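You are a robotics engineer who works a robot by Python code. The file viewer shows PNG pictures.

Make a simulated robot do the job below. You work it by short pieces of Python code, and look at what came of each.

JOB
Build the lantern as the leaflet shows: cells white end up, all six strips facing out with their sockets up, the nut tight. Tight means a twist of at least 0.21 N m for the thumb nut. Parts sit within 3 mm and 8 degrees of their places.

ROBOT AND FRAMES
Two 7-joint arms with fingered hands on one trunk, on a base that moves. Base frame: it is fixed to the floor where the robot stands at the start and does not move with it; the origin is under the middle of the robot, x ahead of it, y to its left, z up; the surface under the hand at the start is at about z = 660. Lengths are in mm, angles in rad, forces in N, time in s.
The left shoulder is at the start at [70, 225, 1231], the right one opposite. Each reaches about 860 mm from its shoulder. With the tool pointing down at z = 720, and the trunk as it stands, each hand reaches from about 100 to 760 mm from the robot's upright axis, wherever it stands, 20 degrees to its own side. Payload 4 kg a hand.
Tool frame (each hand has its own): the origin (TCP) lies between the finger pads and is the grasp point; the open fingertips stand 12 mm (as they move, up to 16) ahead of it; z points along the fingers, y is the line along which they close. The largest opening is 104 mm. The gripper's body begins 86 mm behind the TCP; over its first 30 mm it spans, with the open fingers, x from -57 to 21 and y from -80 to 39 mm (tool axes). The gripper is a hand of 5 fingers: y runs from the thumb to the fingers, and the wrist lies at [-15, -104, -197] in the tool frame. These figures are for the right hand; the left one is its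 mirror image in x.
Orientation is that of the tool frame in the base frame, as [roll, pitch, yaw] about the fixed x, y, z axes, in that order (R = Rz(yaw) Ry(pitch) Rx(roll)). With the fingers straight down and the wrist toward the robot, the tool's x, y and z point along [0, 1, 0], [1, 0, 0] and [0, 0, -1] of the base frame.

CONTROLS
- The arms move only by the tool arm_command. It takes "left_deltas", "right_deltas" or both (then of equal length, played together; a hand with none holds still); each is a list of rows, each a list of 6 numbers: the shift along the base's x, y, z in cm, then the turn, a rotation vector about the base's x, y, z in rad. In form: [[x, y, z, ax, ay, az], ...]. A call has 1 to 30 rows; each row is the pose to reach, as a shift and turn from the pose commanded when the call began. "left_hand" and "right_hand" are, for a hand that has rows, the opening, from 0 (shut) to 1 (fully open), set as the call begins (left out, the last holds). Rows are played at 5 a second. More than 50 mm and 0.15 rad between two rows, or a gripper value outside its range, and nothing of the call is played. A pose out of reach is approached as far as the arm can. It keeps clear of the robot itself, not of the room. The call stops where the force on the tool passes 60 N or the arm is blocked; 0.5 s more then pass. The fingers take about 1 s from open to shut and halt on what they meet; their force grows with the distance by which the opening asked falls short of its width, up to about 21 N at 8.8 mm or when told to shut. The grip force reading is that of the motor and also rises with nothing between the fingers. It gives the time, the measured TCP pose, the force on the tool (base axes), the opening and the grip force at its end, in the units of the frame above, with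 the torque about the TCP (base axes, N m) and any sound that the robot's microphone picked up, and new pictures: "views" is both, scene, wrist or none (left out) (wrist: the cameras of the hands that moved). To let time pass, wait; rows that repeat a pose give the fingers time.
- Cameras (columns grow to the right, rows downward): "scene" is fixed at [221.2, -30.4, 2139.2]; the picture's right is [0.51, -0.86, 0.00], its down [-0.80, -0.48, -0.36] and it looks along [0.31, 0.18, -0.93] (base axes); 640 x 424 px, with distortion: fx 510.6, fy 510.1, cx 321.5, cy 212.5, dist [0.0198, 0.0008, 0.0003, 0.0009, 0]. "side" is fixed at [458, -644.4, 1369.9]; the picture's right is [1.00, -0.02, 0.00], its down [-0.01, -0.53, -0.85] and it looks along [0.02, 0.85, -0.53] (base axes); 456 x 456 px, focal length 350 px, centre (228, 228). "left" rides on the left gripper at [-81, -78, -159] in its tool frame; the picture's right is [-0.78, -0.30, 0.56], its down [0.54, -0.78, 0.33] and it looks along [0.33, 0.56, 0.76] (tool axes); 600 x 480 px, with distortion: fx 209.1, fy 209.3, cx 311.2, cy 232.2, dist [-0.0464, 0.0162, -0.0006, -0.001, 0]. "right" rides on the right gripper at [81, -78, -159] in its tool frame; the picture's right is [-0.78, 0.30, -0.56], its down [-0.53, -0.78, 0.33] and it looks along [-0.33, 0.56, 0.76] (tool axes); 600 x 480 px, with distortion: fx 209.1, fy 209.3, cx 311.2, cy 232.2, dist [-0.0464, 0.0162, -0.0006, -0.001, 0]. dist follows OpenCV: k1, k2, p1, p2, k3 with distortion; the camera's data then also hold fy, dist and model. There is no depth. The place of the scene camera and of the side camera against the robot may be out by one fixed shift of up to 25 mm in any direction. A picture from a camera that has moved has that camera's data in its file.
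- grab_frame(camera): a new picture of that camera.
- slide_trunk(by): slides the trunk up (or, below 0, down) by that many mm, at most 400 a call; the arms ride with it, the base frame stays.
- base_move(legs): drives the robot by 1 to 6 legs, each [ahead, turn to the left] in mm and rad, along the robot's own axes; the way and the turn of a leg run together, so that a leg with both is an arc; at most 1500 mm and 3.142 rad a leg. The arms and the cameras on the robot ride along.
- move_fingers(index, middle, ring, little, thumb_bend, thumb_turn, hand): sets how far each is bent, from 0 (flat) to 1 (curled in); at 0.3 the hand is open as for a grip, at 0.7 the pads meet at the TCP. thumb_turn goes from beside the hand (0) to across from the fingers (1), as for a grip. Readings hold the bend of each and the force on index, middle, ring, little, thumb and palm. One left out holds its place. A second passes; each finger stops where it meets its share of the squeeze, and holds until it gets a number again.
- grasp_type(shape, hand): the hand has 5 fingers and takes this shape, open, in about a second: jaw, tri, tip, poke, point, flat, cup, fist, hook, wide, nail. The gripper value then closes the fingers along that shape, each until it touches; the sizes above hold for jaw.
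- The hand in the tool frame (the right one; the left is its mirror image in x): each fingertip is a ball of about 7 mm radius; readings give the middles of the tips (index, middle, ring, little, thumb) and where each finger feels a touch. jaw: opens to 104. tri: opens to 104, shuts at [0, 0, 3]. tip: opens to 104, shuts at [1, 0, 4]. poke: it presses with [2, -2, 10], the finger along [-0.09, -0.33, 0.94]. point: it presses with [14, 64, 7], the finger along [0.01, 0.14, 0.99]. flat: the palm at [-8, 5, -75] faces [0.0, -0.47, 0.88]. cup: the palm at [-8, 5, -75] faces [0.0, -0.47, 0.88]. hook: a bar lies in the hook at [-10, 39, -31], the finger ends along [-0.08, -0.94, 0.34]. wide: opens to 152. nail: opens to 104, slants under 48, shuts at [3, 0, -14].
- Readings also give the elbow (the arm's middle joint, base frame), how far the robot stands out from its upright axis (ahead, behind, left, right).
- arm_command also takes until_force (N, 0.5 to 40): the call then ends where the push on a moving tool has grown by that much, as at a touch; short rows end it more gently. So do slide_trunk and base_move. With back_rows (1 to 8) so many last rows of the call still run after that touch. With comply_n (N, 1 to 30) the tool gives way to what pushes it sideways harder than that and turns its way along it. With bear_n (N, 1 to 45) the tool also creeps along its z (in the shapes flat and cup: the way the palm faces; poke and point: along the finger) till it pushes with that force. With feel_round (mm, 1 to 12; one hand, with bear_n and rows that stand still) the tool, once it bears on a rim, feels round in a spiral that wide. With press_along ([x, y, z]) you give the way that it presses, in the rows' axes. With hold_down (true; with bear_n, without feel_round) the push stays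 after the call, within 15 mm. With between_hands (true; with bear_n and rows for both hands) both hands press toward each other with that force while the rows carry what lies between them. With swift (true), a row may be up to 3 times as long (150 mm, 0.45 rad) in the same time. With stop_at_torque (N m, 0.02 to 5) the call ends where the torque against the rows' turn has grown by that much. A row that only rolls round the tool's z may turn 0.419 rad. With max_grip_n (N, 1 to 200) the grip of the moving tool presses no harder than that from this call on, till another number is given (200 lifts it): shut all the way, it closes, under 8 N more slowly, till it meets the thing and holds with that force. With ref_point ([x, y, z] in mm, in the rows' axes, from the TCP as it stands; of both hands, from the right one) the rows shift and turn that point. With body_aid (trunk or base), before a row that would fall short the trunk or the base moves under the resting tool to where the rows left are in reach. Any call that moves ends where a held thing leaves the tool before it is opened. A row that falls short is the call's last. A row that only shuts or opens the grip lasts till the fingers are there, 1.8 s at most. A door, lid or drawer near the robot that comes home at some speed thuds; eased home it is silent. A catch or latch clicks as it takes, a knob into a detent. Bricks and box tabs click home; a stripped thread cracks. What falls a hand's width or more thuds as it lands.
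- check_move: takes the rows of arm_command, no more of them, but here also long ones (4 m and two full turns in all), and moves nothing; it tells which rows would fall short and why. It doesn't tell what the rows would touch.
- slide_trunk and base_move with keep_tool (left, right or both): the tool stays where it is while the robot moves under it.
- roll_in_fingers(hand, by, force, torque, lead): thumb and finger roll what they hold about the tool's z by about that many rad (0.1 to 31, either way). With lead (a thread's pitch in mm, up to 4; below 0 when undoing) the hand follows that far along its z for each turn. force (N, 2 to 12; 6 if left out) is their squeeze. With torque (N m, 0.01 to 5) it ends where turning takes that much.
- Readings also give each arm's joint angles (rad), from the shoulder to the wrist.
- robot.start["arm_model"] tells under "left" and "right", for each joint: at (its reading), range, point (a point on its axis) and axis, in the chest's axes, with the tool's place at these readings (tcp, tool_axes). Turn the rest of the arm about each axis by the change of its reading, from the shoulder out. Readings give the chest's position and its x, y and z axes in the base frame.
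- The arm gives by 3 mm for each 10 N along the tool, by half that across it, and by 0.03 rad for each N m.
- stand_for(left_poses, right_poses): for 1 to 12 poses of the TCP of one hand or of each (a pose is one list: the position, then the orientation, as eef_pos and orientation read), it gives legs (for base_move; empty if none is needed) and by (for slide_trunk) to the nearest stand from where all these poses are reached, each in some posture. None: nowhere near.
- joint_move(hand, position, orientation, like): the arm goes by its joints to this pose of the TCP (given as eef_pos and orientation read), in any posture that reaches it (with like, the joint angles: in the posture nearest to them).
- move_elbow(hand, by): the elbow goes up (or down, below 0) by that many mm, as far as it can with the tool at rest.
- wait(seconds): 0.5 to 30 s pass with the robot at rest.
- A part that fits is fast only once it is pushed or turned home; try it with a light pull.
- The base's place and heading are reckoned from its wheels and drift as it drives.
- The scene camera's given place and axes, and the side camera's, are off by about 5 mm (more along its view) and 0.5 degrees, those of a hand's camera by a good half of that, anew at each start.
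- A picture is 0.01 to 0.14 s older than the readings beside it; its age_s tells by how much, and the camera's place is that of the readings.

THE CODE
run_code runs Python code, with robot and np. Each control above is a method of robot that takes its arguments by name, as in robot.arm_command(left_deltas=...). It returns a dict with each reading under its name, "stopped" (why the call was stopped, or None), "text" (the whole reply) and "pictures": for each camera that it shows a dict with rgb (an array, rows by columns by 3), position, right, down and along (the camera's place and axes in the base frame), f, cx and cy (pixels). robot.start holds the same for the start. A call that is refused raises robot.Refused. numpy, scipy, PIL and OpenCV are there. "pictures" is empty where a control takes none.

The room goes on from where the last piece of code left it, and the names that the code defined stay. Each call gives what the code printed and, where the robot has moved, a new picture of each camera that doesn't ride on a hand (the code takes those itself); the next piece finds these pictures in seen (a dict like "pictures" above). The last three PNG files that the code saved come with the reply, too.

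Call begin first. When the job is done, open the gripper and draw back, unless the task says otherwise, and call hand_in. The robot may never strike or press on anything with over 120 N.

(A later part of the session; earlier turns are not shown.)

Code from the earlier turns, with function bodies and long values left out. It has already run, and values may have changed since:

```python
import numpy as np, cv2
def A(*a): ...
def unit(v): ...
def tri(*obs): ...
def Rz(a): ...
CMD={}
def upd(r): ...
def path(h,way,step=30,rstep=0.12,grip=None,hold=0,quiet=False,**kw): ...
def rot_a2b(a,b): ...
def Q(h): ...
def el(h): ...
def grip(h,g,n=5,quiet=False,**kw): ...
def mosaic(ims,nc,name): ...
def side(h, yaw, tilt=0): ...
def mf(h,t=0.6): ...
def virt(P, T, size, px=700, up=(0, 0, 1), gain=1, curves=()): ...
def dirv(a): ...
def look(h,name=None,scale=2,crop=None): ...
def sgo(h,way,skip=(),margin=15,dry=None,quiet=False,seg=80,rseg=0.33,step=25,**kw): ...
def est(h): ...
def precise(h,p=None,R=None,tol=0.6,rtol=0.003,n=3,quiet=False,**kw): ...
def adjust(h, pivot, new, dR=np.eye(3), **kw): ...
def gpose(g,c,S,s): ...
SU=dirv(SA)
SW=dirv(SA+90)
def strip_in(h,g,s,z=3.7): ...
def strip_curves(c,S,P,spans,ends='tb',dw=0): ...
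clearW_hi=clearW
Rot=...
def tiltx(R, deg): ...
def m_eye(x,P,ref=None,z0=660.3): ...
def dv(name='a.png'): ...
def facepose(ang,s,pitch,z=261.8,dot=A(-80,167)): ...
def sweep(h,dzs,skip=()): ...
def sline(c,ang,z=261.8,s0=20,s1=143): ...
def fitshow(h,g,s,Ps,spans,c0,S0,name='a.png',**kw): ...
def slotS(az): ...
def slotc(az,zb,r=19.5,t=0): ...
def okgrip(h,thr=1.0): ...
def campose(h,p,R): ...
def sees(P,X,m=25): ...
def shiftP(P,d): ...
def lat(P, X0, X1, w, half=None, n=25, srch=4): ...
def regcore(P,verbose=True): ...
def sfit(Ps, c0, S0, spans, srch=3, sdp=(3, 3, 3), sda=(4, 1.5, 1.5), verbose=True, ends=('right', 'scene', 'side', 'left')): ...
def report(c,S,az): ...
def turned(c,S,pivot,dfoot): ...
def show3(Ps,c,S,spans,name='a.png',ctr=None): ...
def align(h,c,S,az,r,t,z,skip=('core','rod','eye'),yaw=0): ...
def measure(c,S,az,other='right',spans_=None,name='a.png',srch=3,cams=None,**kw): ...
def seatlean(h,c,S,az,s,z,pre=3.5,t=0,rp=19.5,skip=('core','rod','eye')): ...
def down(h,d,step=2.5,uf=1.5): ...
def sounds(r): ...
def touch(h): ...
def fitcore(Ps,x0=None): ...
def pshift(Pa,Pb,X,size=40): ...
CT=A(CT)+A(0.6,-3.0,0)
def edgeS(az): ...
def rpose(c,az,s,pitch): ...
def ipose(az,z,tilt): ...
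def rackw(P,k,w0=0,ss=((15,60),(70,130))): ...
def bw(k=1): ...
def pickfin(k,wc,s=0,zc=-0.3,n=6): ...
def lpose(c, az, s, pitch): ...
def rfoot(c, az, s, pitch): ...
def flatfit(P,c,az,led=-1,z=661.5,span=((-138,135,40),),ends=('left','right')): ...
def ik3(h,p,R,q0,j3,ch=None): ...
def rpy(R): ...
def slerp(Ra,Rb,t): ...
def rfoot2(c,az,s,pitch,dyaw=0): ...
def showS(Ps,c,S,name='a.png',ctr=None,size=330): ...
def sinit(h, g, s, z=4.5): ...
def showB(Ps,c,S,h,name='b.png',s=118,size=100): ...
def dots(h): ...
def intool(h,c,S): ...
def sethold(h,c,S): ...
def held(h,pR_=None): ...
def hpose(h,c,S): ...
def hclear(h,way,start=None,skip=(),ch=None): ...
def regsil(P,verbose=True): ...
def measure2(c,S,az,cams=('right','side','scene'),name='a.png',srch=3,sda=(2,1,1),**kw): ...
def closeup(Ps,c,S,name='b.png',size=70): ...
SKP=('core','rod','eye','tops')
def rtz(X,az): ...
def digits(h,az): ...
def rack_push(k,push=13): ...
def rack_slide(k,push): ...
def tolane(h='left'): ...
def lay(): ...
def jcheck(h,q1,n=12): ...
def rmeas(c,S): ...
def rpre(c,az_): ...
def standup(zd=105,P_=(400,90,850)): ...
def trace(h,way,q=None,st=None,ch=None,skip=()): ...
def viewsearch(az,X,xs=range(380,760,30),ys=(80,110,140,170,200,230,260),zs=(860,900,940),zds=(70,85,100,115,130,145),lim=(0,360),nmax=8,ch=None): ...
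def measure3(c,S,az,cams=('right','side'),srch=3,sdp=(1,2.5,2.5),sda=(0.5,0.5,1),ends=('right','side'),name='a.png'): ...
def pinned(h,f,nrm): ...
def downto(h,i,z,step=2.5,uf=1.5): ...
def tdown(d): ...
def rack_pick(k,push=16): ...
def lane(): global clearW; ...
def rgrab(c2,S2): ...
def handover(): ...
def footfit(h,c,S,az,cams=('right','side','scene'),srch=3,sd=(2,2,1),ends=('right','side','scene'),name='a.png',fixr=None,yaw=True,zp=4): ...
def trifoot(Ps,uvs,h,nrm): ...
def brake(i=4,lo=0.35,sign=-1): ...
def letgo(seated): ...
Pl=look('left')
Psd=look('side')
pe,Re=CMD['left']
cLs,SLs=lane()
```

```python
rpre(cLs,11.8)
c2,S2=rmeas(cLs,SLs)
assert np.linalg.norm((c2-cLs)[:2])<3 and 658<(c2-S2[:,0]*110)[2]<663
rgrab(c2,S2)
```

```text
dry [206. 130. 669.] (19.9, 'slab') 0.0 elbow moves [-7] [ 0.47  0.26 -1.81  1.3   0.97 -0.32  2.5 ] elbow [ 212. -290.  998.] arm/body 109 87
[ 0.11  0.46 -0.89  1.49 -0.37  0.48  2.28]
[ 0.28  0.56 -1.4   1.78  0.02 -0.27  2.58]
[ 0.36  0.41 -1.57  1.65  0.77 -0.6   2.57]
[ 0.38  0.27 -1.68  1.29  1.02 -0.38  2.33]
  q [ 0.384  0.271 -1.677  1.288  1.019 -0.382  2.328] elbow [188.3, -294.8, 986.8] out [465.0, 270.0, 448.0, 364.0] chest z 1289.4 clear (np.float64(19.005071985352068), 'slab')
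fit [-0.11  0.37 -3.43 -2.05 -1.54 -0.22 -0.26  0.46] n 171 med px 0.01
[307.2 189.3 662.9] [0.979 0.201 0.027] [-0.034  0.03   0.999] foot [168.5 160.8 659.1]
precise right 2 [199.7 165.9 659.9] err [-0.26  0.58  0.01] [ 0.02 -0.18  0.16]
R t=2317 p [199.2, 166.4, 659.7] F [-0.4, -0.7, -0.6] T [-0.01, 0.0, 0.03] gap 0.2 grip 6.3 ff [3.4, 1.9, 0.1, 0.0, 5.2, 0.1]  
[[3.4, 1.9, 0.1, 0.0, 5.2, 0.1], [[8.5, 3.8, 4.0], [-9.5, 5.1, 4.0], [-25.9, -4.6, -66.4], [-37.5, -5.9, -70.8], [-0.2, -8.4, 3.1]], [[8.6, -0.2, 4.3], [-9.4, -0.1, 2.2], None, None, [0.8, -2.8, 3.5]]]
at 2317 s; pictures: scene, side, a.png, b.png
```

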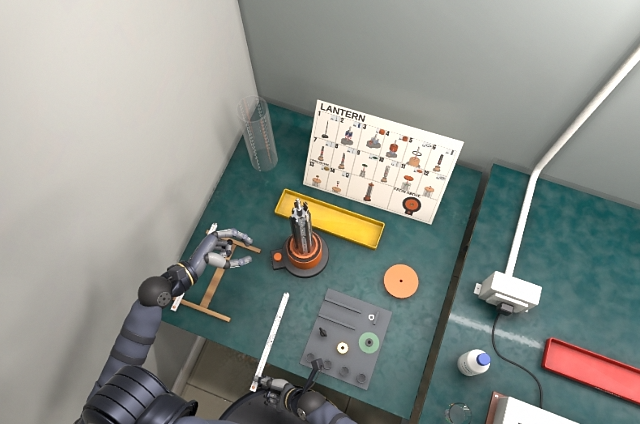

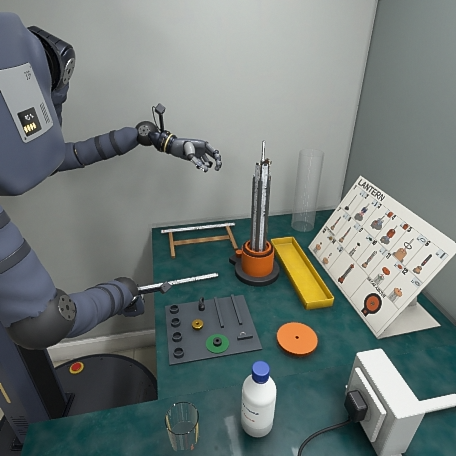

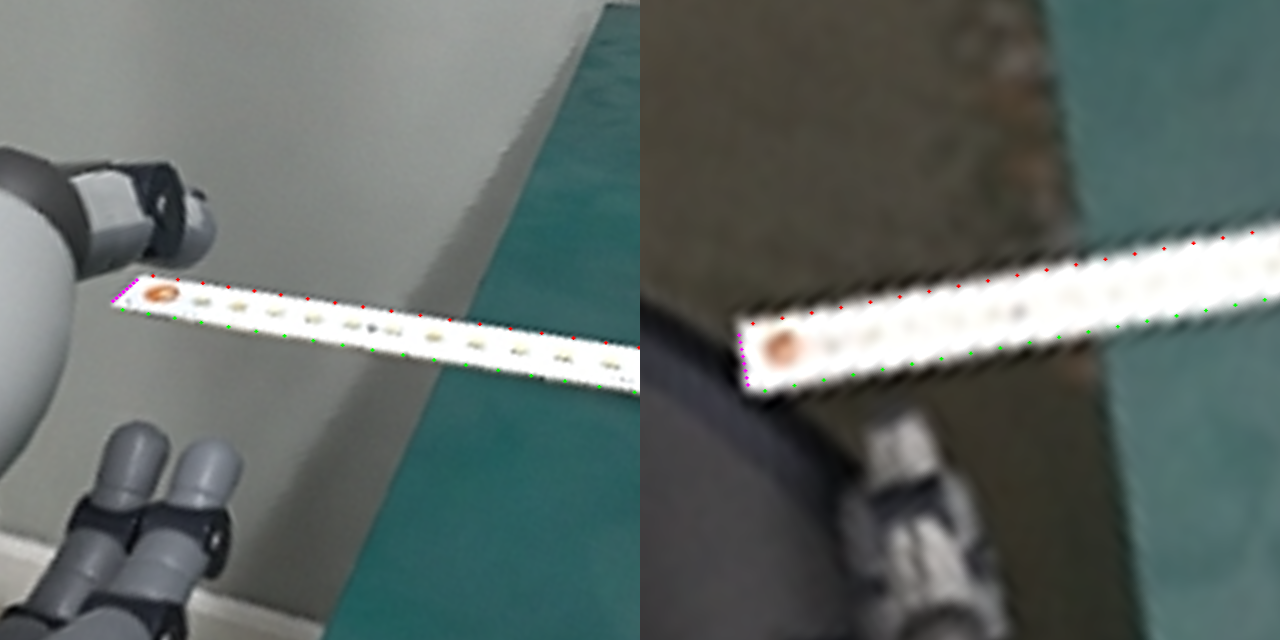

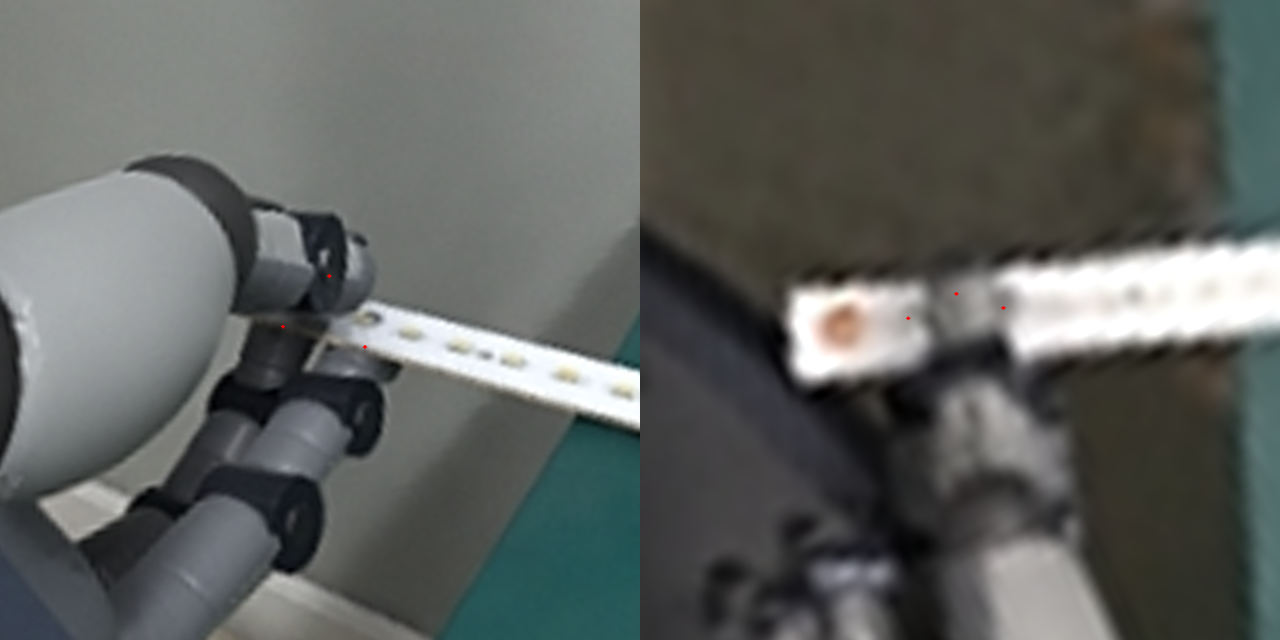

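```python
standup()
grip('left',0.35,n=3,max_grip_n=7,quiet=True)
c0,S0=strip_in('right','N_faceB',-110,4)
pL,RLh=gpose('I_face',c0,S0,118)
for w in [(A(415,230,1060),side('left',-65,10)),(pL-RLh[:,2]*55,RLh)]: sgo('left',[w],quiet=True)
upd(robot.wait(seconds=3))
Pl=look('left'); Pr=look('right'); Psd=look('side'); Psc=look('scene')
ctr=c0+S0[:,0]*120
showS([Pl,Pr,Psd,Psc],c0,S0,ctr=ctr,size=120)
```

```text
[[3.5, 1.8, 0.0, 0.0, 5.1, 0.0], [[8.5, 3.8, 4.0], [-9.5, 5.1, 4.0], [-25.9, -4.6, -66.4], [-37.5, -5.9, -70.8], [-0.2, -8.4, 3.1]], [[9.1, -0.9, 4.1], [-9.1, 0.0, 2.0], None, None, [1.0, -3.2, 2.4]]]
(68.4, 'housing')
dry [400.  90. 850.] (22.5, 'slab') 0.0 elbow moves [] [ 0.32  0.38 -1.17  1.25 -0.06  0.56  2.07] elbow [ 177. -330.  995.] arm/body 80 131
[ 0.34  0.3  -1.55  1.57  0.71 -0.64  2.6 ] [3.5, 1.9, 0.1, 0.0, 5.2, 0.0]
[ 0.31  0.51 -1.41  1.68  0.25 -0.2   2.36] [3.6, 2.1, 0.0, 0.0, 5.6, 0.1]
[ 0.33  0.38 -1.18  1.23 -0.04  0.57  2.06] [2.8, 2.0, 0.0, 0.1, 5.0, 0.1]
[[2.8, 2.0, 0.0, 0.1, 5.0, 0.1], [[8.8, 4.7, 5.1], [-9.4, 6.6, 4.4], [-25.9, -4.6, -66.4], [-37.5, -5.9, -70.8], [0.2, -8.1, 3.2]], [[9.0, -0.1, 4.2], [-9.8, 1.1, 3.1], None, None, [0.6, -2.1, 3.1]]]
at 2334 s; pictures: scene, side, a.png
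```

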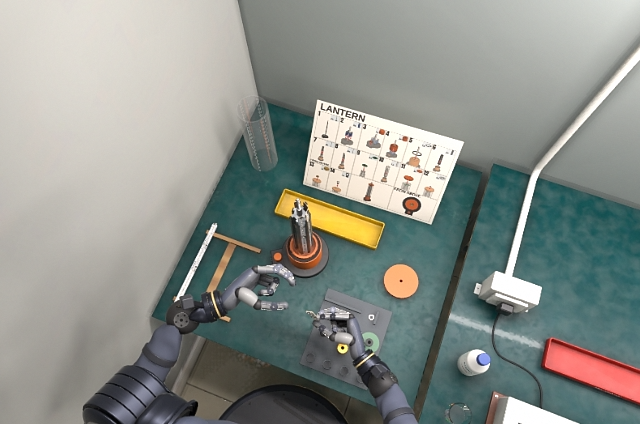

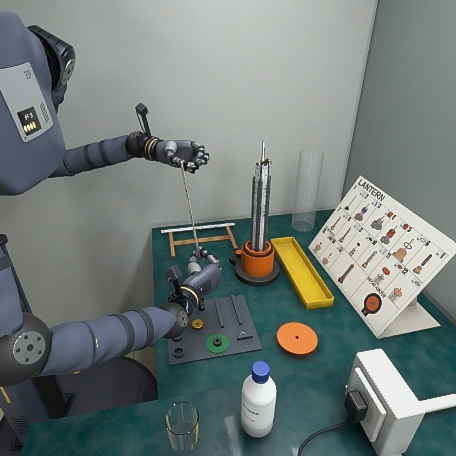

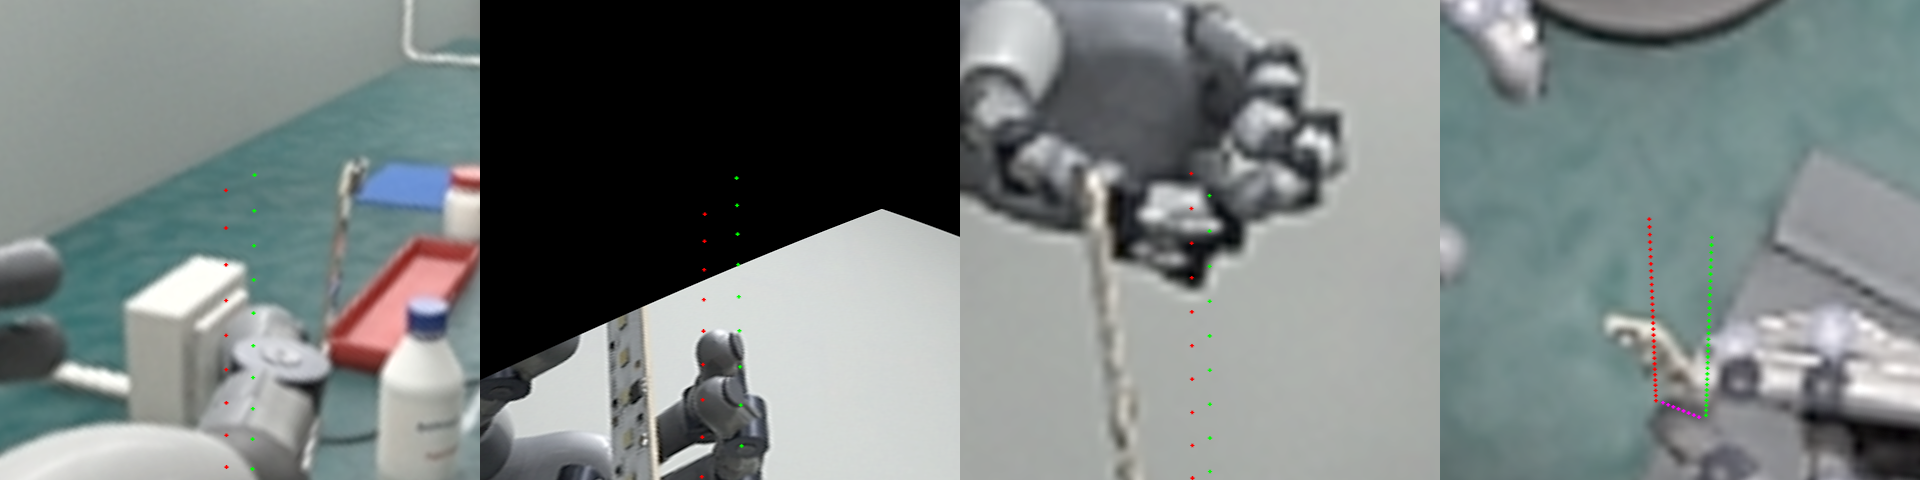

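```python
V=[virt(p_,ctr,120,px=480) for p_ in (Pl,Psd,Psc)]
top=tri((V[0],(353,163)),(V[1],(132,172)),(V[2],(194,333))); print(top); top=top[0]
pe,Re=est('right'); piv=pe+Re[:,2]*3.8; print(np.linalg.norm(top-piv))
dR=rot_a2b(unit(top-piv),S0[:,0]); print(np.degrees(Rot.from_matrix(dR).as_rotvec()))
adjust('right',piv,piv,dR)
upd(robot.wait(seconds=3)); print(touch('right'))
cS,SS=c0,S0
pL,RLh=gpose('I_face',cS,SS,119)
pL=pL+RLh[:,1]*0.8+RLh[:,2]*1.2
sgo('left',[(pL-RLh[:,2]*30,RLh)],quiet=True)
Pl=look('left'); Pr=look('right'); Psd=look('side'); Psc=look('scene')
showB([Pl,Pr,Psd,Psc],cS,SS,'left')
```

```text
(array([ 371.701,   86.144, 1100.038]), array([1. , 1.3, 1.5]))
252.80437363484094
[-1.766  6.171  0.003]
[[3.3, 2.2, 0.0, 0.1, 5.7, 0.0], [[8.6, 3.0, 3.6], [-9.4, 6.6, 4.4], [-25.9, -4.6, -66.4], [-37.5, -5.9, -70.8], [-0.1, -7.3, 1.4]], [[8.1, -2.2, 4.3], [-9.8, 0.1, 2.4], None, None, [1.5, -2.6, 3.0]]]
at 2339 s; pictures: scene, side, b.png
```

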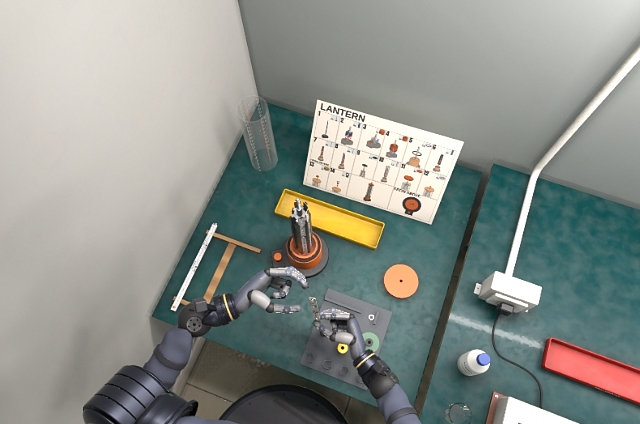

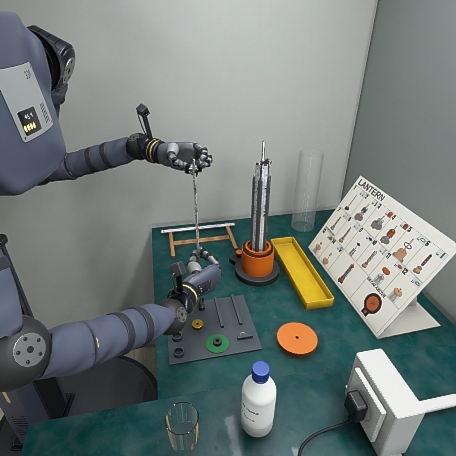

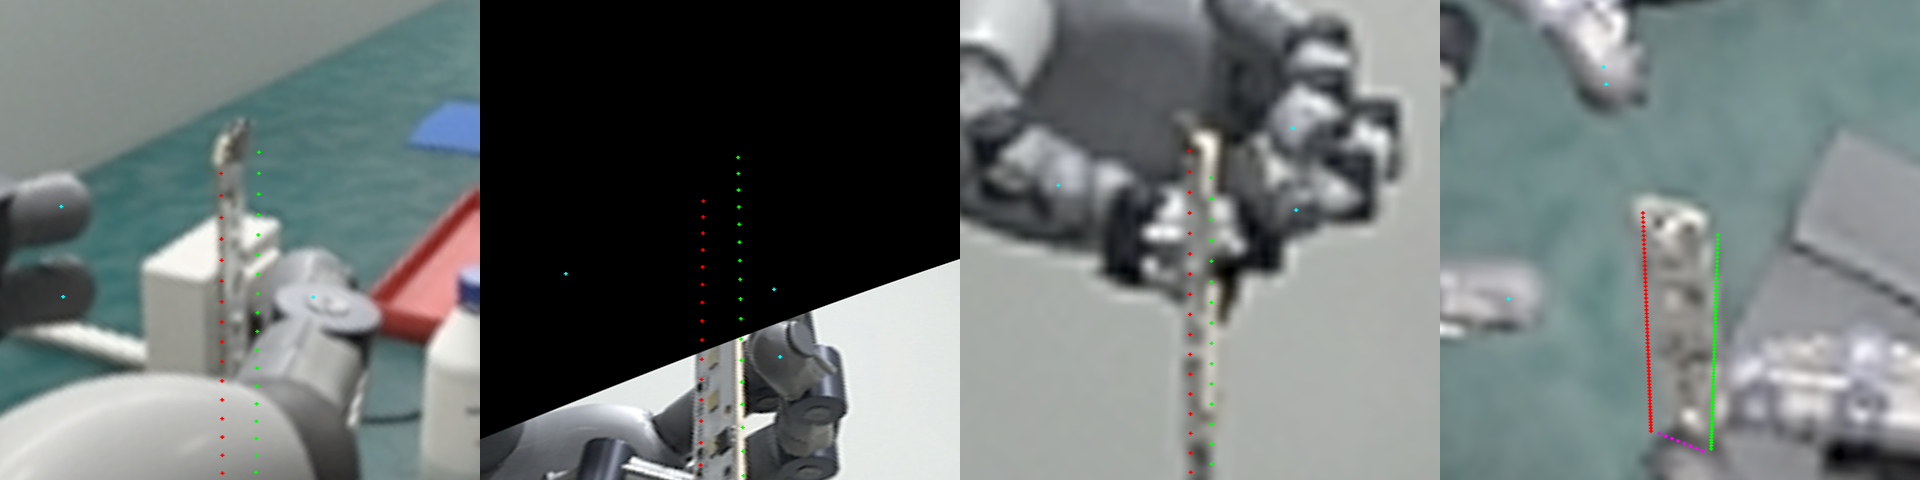

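```python
dlt=-RLh[:,2]*1.7+RLh[:,1]*0.8; cS=cS+dlt
precise('left',pL+dlt,RLh,tol=0.6,step=8)
intool('left',cS,SS)
handover()
Pl=look('left'); Pr=look('right'); Psd=look('side'); Psc=look('scene')
c0,S0=strip_in('left','I_face',118.5,4)
showS([Pl,Pr,Psd,Psc],c0,S0)
az=164.3
pe,Re=est('left'); cS,SS=turned(c0,S0,pe+Re[:,2]*4,-Re[:,1]*9); SS=Rz(-5.5)@SS
sethold('left',cS,SS); intool('left',cS,SS)
pI,RI=hpose('left',slotc(az,1022,r=46),slotS(az)); pD,_=hpose('left',slotc(az,1110-118.5-141.7),slotS(az)); print(pI,pD)
wI=[hpose('left',A(480,140,1165),slotS(180)),hpose('left',A(505,215,1165),slotS(170)),(pI,RI)]
res2=sgo('left',wI,dry=(Q('left'),CMD['left'],None))
print(hclear('left',wI,skip=('tops',)))
res3=sgo('left',[(pD,RI)],dry=res2[:3],skip=SKP)
X=np.array([A(CT)+A(0,0,-45),A(CT)+dirv(az)*45+A(0,0,0),A(CT)+dirv(az)*30+A(0,0,70),A(CT)+dirv(az+180)*30])
viewsearch(az,X,lim=(190,232),nmax=6,xs=range(320,520,30),ys=(200,230,260,290),zds=(85,100,115))
```

```text
precise left 2 [ 399.3   98.5 1077.9] err [-0.2  -1.11 -1.03] [-0.21  0.26  0.34]
left s 118.0 strip in tool [ 0.  -0.3  1.3] u [-1.    -0.005  0.002] n [ 0.005 -1.    -0.006]
L t=2347 p [399.1, 96.7, 1076.9] F [-0.1, 0.2, 0.6] T [-0.03, 0.05, 0.01] gap 0.0 grip 7.1 ff [4.9, 2.0, 0.0, 0.1, 7.1, 0.1]  
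[[4.9, 2.0, 0.0, 0.1, 7.1, 0.1], [[-8.2, 5.6, 5.1], [9.4, 5.5, 3.3], [24.8, -6.0, -65.3], [36.0, -6.7, -69.8], [-0.2, -8.6, 2.4]], [[-8.8, -0.4, 4.5], [8.7, 0.4, 3.8], None, None, [0.0, -1.5, 3.3]]]
[4.1, 1.8, 0.1, 0.0, 5.7, 0.0]
[4.5, 2.5, 0.0, 0.0, 7.0, 0.0] []
[[4.8, 2.8, 0.0, 0.0, 7.8, 0.0], [[-8.5, 3.6, 3.7], [9.2, 7.5, 4.6], [24.7, -4.7, -65.7], [37.1, -4.3, -70.2], [0.1, -7.8, 4.0]], [[-9.5, -1.2, 4.0], [8.6, 0.8, 3.6], None, None, [-1.3, -2.6, 2.9]]]
left s 118.5 strip in tool [ 0.  -0.   4.4] u [-0.999  0.035  0.003] n [-0.035 -0.995 -0.096]
[ 528.305  258.187 1282.185] [ 553.816  251.016 1109.985]
dry [ 528.  258. 1282.] (62.1, 'lwall') 0.0 elbow moves [-7] [ 0.55  0.57  0.26  1.66  1.87 -1.38  0.74] elbow [ 230.  408. 1065.] arm/body 65 229
(20.3, 'core')
dry [ 554.  251. 1110.] (63.4, 'lwall') 0 elbow moves [] [ 0.39  0.42  0.24  1.38  1.84 -1.41  0.27] elbow [ 200.  365. 1020.] arm/body 77 178
    [226 223  15 410 260 940 115   0] [ 0.44 -0.   -1.07  1.17 -0.81  0.43  2.74] [143.  56.]
    [248 228  15 410 230 940 115   0] [ 0.43  0.08 -1.07  1.25 -0.8   0.44  2.76] [147.  73.]
    [249 228 -25 410 230 900 115   0] [ 0.38  0.01 -1.    1.08 -0.77  0.56  2.61] [132.  49.]
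    [253 225  15 440 230 940 100   0] [ 0.3   0.04 -0.96  1.32 -0.8   0.22  2.63] [136.  43.]
    [269 224  15 380 230 940 115   0] [ 0.38  0.12 -1.1   1.35 -0.82  0.38  2.76] [146.  74.]
    [275 229  15 440 200 940 100   0] [ 0.29  0.12 -0.96  1.39 -0.79  0.23  2.65] [141.  65.]
at 2353 s; pictures: scene, side, b.png, a.png
```

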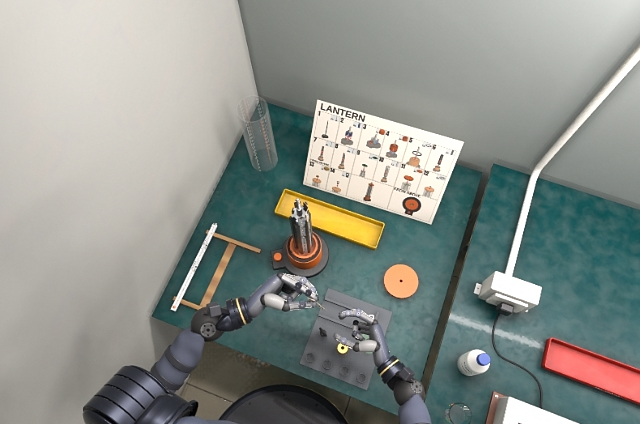

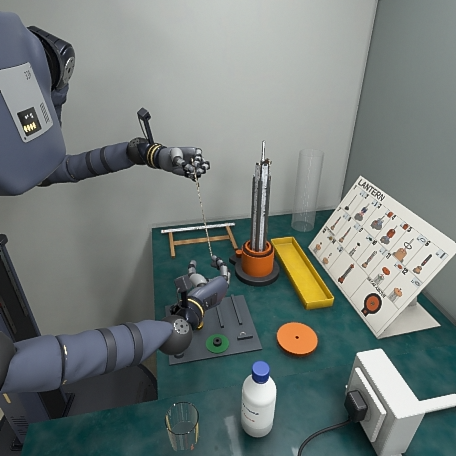

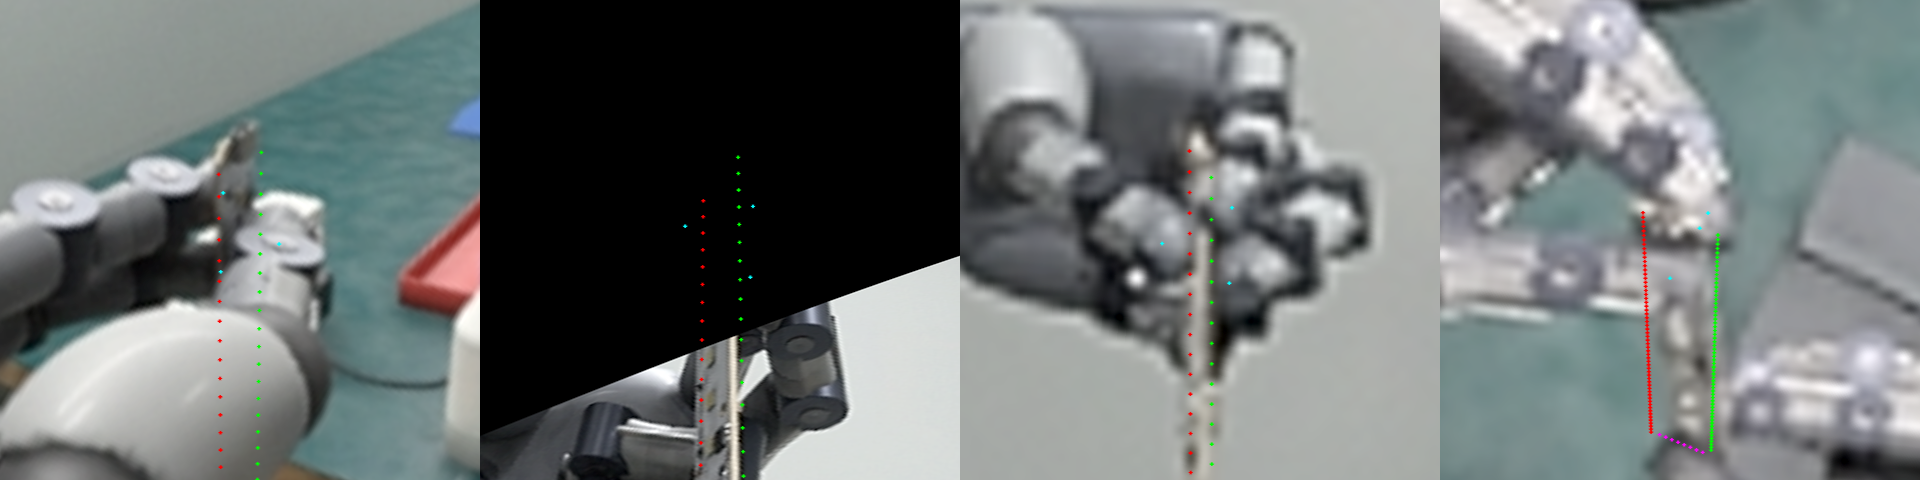

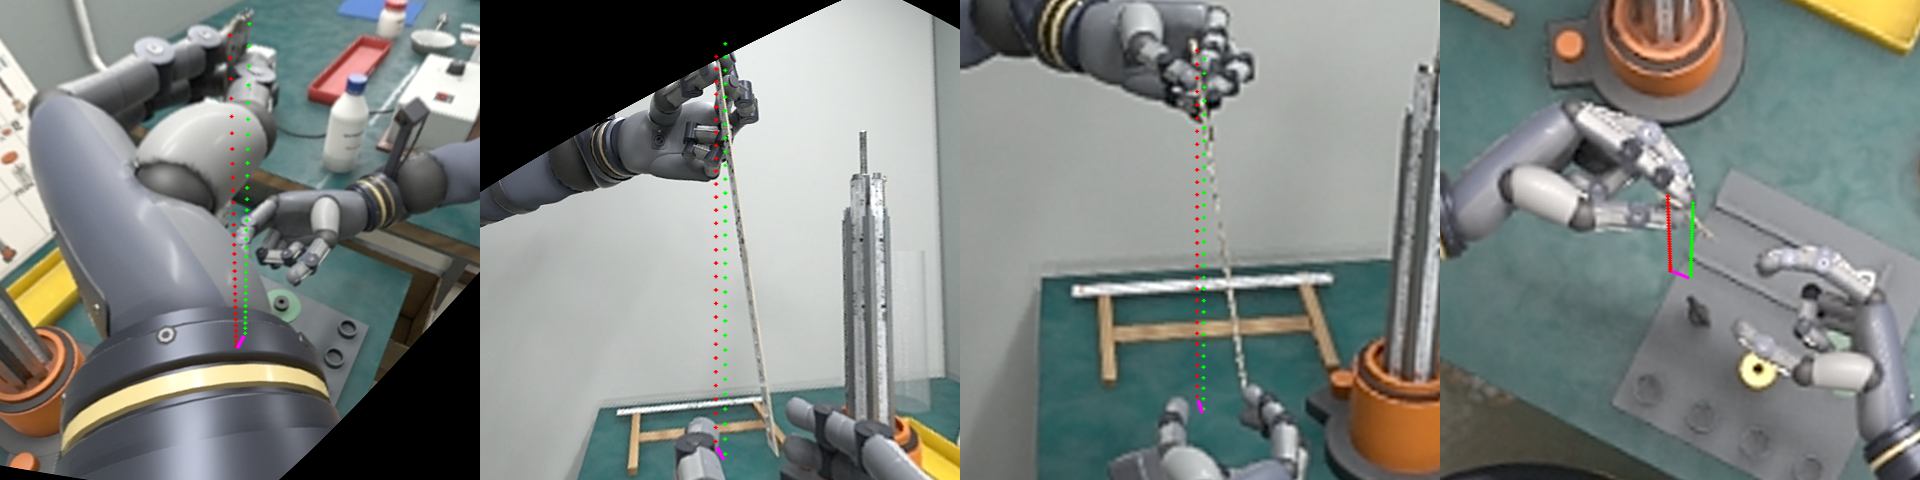

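```python
V=[virt(p_,c0,330,px=480) for p_ in (Pr,Psd,Psc)]
ft=tri((V[0],(293,447)),(V[1],(286,392)),(V[2],(267,235))); print(ft)
cS,SS=pinned('left',ft[0],Rz(-5.5)@S0[:,2]); intool('left',cS,SS)
sethold('left',cS,SS)
pI,RI=hpose('left',slotc(az,1024,r=65),slotS(az))
sgo('right',[(A(440,-30,900),side('right',100,0))],quiet=True)
wI=[hpose('left',A(480,140,1165),slotS(180)),hpose('left',A(495,215,1165),slotS(170)),(pI,RI)]
res2=sgo('left',wI,dry=(Q('left'),CMD['left'],None)); print(hclear('left',wI,skip=('tops',)))
for w in wI:
    sgo('left',[w],step=15,quiet=True); print(touch('left')[0],Q('left').round(2)); assert touch('left')[0][4]>3
wR=[(A(420,120,920),side('right',110,0)),(A(425,225,935),side('right',108,0))]
for w in wR: sgo('right',[w],quiet=True)
el('right'); el('left')
c0,S0=held('left'); report(c0,S0,az)
Ps=[regsil(look(k)) for k in ('right','side','scene')]
mosaic([virt(P,A(CT)+A(0,0,15)+dirv(az)*30,150,px=500,gain=1.2,curves=strip_curves(c0,S0,P,((-138,100,60),),'b'))['rgb'] for P in Ps],3,'a.png')
```

```text
(array([435.151,  94.761, 824.12 ]), array([4.7, 5.1, 0.9]))
left s 113.5 strip in tool [-0.1 -0.   4.5] u [-0.991 -0.134 -0.028] n [ 0.136 -0.986 -0.093]
dry [ 510.  263. 1279.] (53.2, 'lwall') 0.0 elbow moves [-15] [ 0.57  0.54  0.34  1.72  1.75 -1.55  0.95] elbow [ 235.  402. 1064.] arm/body 57 225
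(36.5, 'core')
[4.8, 3.1, 0.1, 0.1, 7.9, 0.1] [ 0.35  0.52  0.14  2.28  1.3  -1.15  1.44]
[4.7, 3.0, 0.1, 0.1, 7.8, 0.0] [ 0.46  0.5   0.32  1.96  1.63 -1.41  1.1 ]
[4.8, 3.2, 0.1, 0.0, 8.2, 0.0] [ 0.55  0.56  0.33  1.72  1.77 -1.53  0.95]
  q [ 0.403  0.099 -1.082  1.272 -0.625  0.326  2.58 ] elbow [207.7, -242.7, 988.1] out [567.0, 270.0, 532.0, 317.0] chest z 1289.6 clear (np.float64(51.763716086088465), 'core')
  q [ 0.552  0.562  0.326  1.723  1.768 -1.525  0.948] elbow [231.6, 404.2, 1062.9] out [567.0, 270.0, 532.0, 317.0] chest z 1289.6 clear (np.float64(53.34754875891717), 'lwall')
foot r 65.0 t 1.2 z 17.5 | lean out -0.12 side -0.19 deg, yaw 0.4
right core silhouette off -1.69 hw 25.0 (26.7) g 113
side core silhouette off -0.81 hw 24.6 (24.9) g 106
at 2367 s; pictures: scene, side, a.png
```

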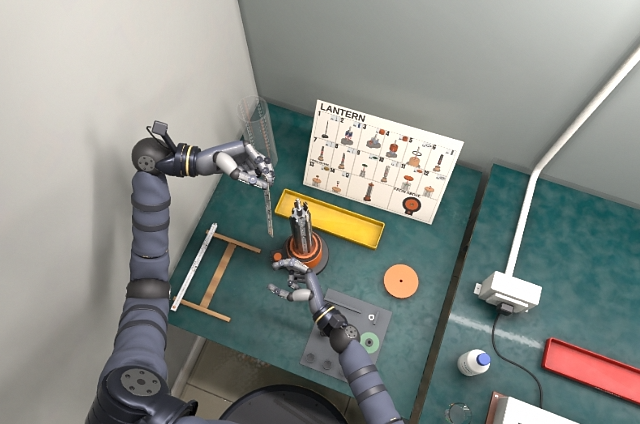

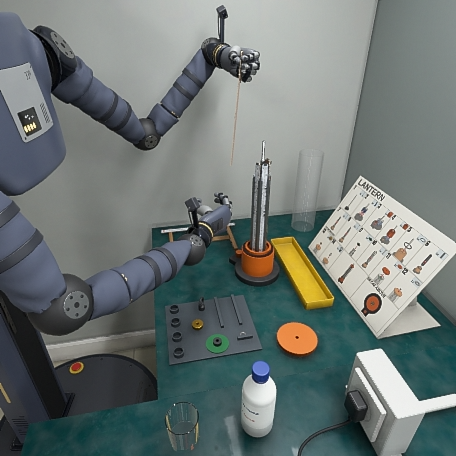

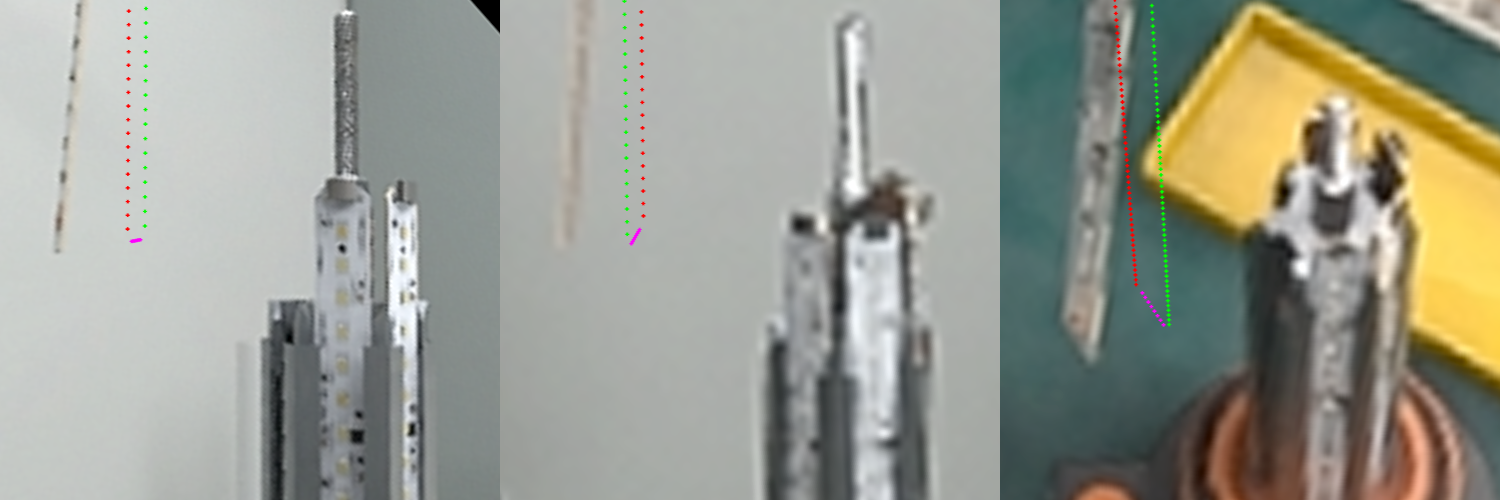

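```python
V=[virt(P,A(CT)+A(0,0,15)+dirv(az)*30,150,px=500) for P in Ps]
ft=tri((V[0],(58,251)),(V[1],(65,245)),(V[2],(79,342))); print(ft)
cS,SS=pinned('left',ft[0],S0[:,2]); report(cS,SS,az); intool('left',cS,SS)
c0,S0=align('left',cS,SS,az,42,0,12,skip=SKP)
upd(robot.wait(seconds=2))
Ps=[regsil(look(k)) for k in ('right','side','scene')]
show3(Ps,c0,S0,{k:((-138,100,60),) for k in ('right','side','scene')},'a.png')
```

```text
(array([ 488.289,  267.02 , 1017.82 ]), array([1.6, 1.3, 1.2]))
foot r 87.3 t -2.1 z 13.1 | lean out -5.03 side 0.53 deg, yaw 0.4
left s 118.8 strip in tool [-0.  -0.   4.5] u [-0.999 -0.05  -0.007] n [ 0.051 -0.994 -0.094]
right core silhouette off -1.87 hw 25.1 (26.7) g 120
side core silhouette off -0.80 hw 24.6 (24.9) g 106
at 2370 s; pictures: scene, side, a.png
```

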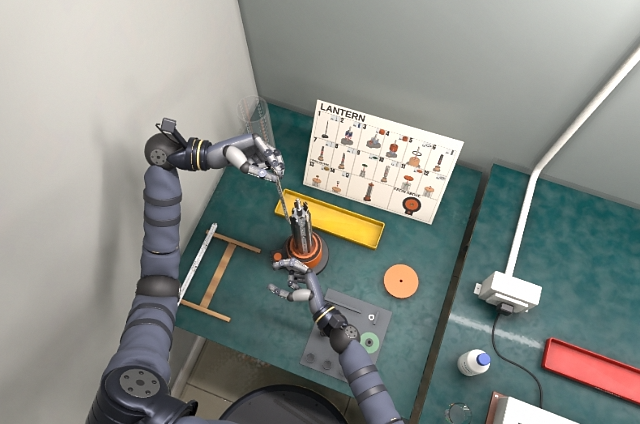

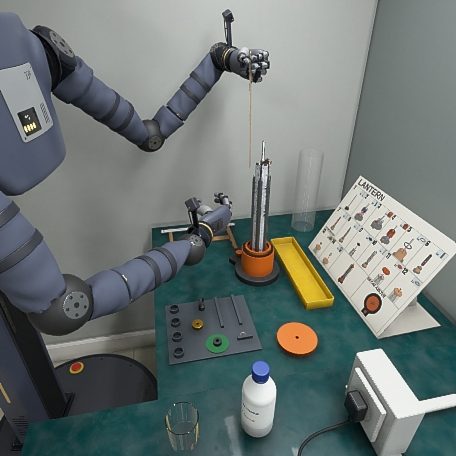

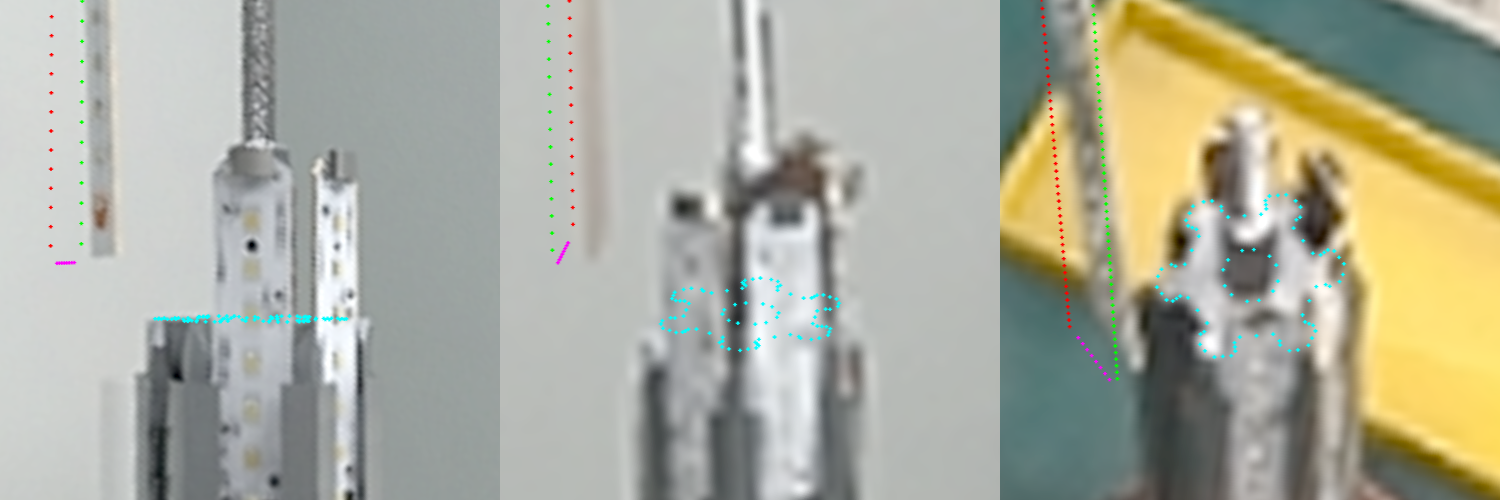

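```python
c1,S1=trifoot(Ps,[(106,256),(96,252),(118,345)],'left',S0[:,2]); report(c1,S1,az)
spans={'right':((-138,-80,30),),'side':((-135,-40,30),),'scene':((-138,-60,20),)}
cS,SS,Ps=footfit('left',c1,S1,az,yaw=False,srch=2,ends=('right','scene')); intool('left',cS,SS)
f=cS-SS[:,0]*141.7; ft=A(CT)+dirv(az)*30+A(0,0,-4)
adjust('left',f,ft,skip=SKP); c0=cS+ft-f; S0=SS
cS,SS,Ps=footfit('left',c0,S0,az,yaw=False,srch=2,ends=('right','scene'))
closeup(Ps,cS,SS)
```

```text
(array([ 538.104,  249.644, 1017.771]), array([1. , 0.4, 1.4]))
foot r 34.7 t 1.2 z 13.1 | lean out 1.52 side 0.03 deg, yaw -0.0
fit [-0.36 -3.78  0.4  -0.    0.    0.35  0.02] n 144 med px 0.02
foot r 34.3 t -2.6 z 13.5 | lean out 1.62 side 0.75 deg, yaw -0.0
left s 119.1 strip in tool [0. 0. 4.] u [-0.997 -0.08   0.001] n [ 0.079 -0.993 -0.091]
fit [ 1.17  0.42 -0.26  0.   -0.    0.31 -0.22] n 149 med px 0.23
foot r 31.2 t 0.4 z -4.3 | lean out 1.65 side 0.57 deg, yaw -0.0
at 2372 s; pictures: scene, side, a.png, b.png
```

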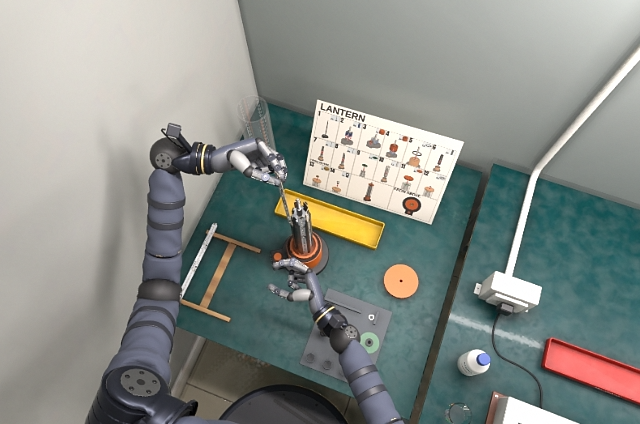

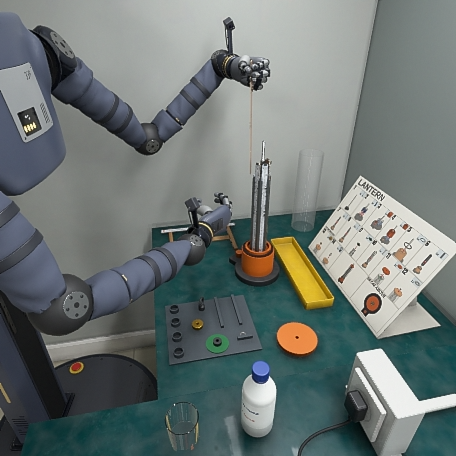

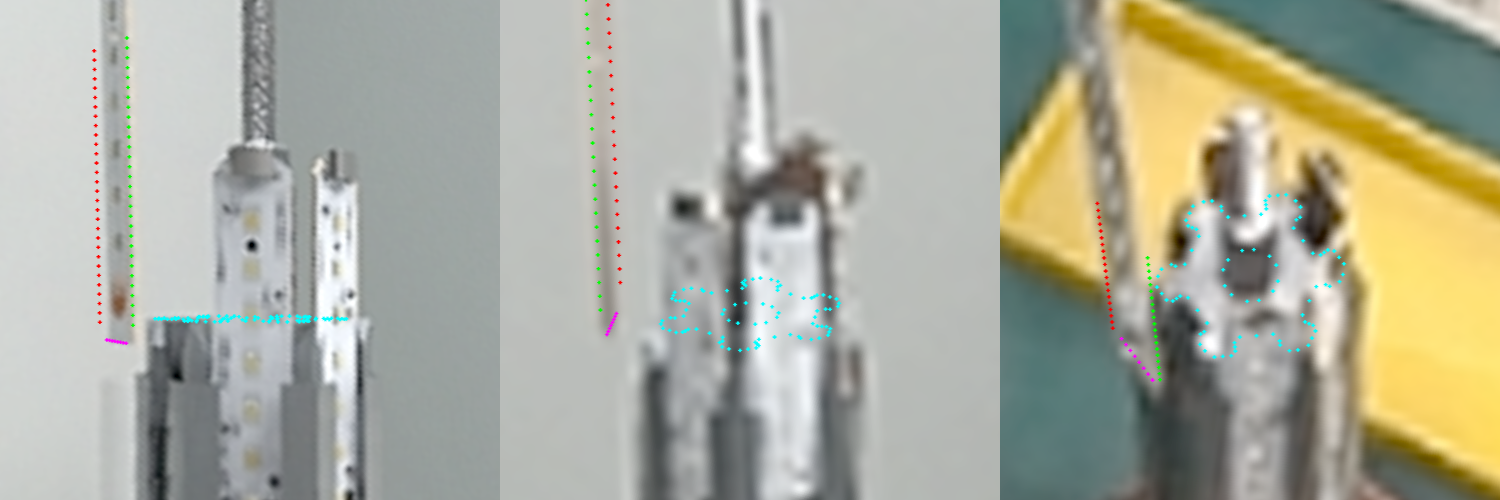

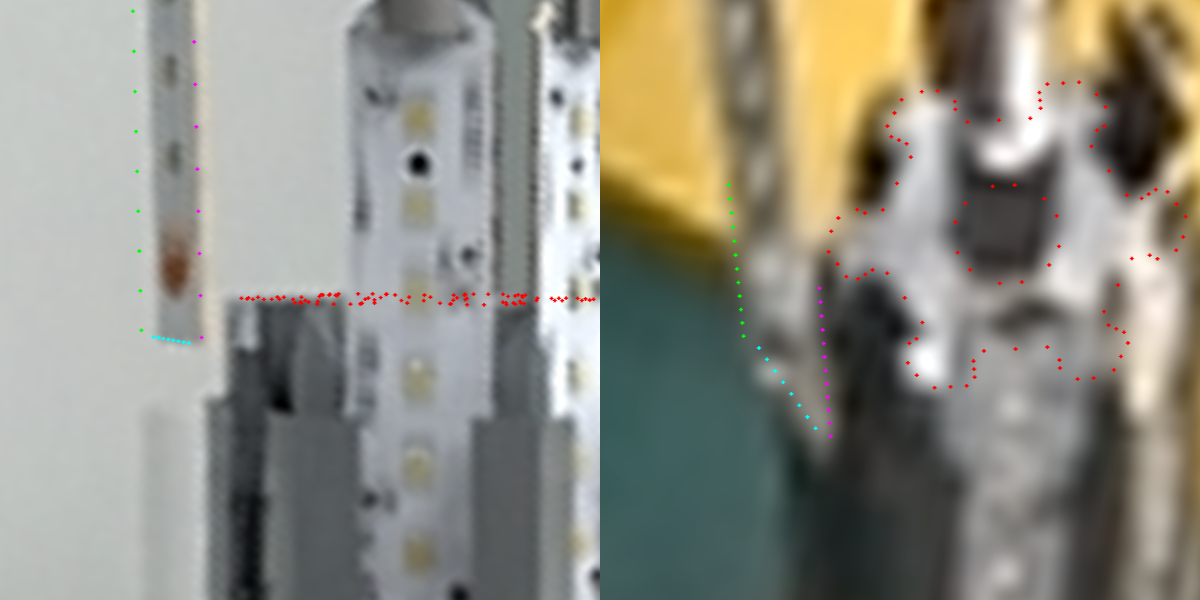

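```python
f=A(CT)+dirv(az)*31.2+dirv(az+90)*2.2+A(0,0,-4.5); cS,SS=pinned('left',f,dirv(az))
c1,S1=seatlean('left',cS,SS,az,119,-4,pre=6,skip=SKP)
print(mf('left'),touch('left')[0])
Ps=[regsil(look(k),False) for k in ('right','side','scene')]; closeup(Ps,c1,S1,'a.png')
```

```text
[-0.27 -0.02  0.  ] [4.6, 2.7, 0.1, 0.1, 7.4, 0.0]
at 2374 s; pictures: scene, side, a.png
```

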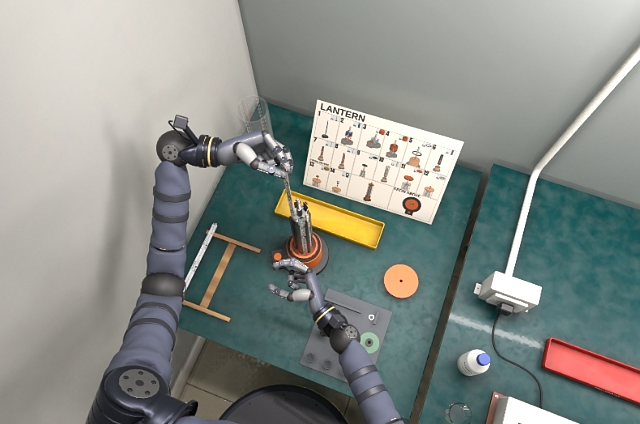

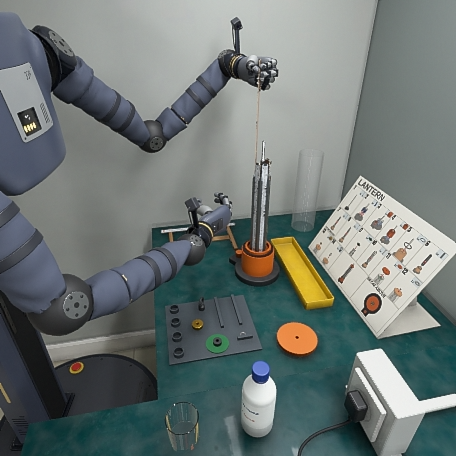

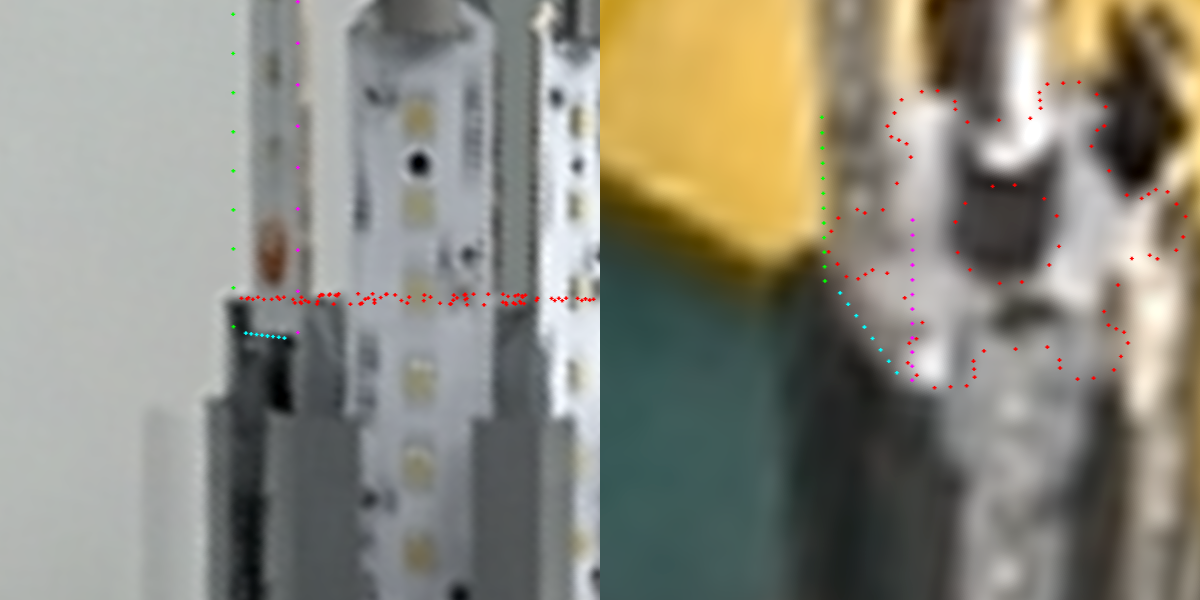

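```python
dz,r=down('left',24,step=1.5)
Ps=[regsil(look(k),False) for k in ('right','side','scene')]; closeup(Ps,c1+A(0,0,dz),S1,'b.png')
```

```text
down -24.6 F [-0.15  0.26  0.11] [5.0, 2.4, 0.1, 0.0, 7.4, 0.1] None
at 2378 s; pictures: scene, side, b.png
```

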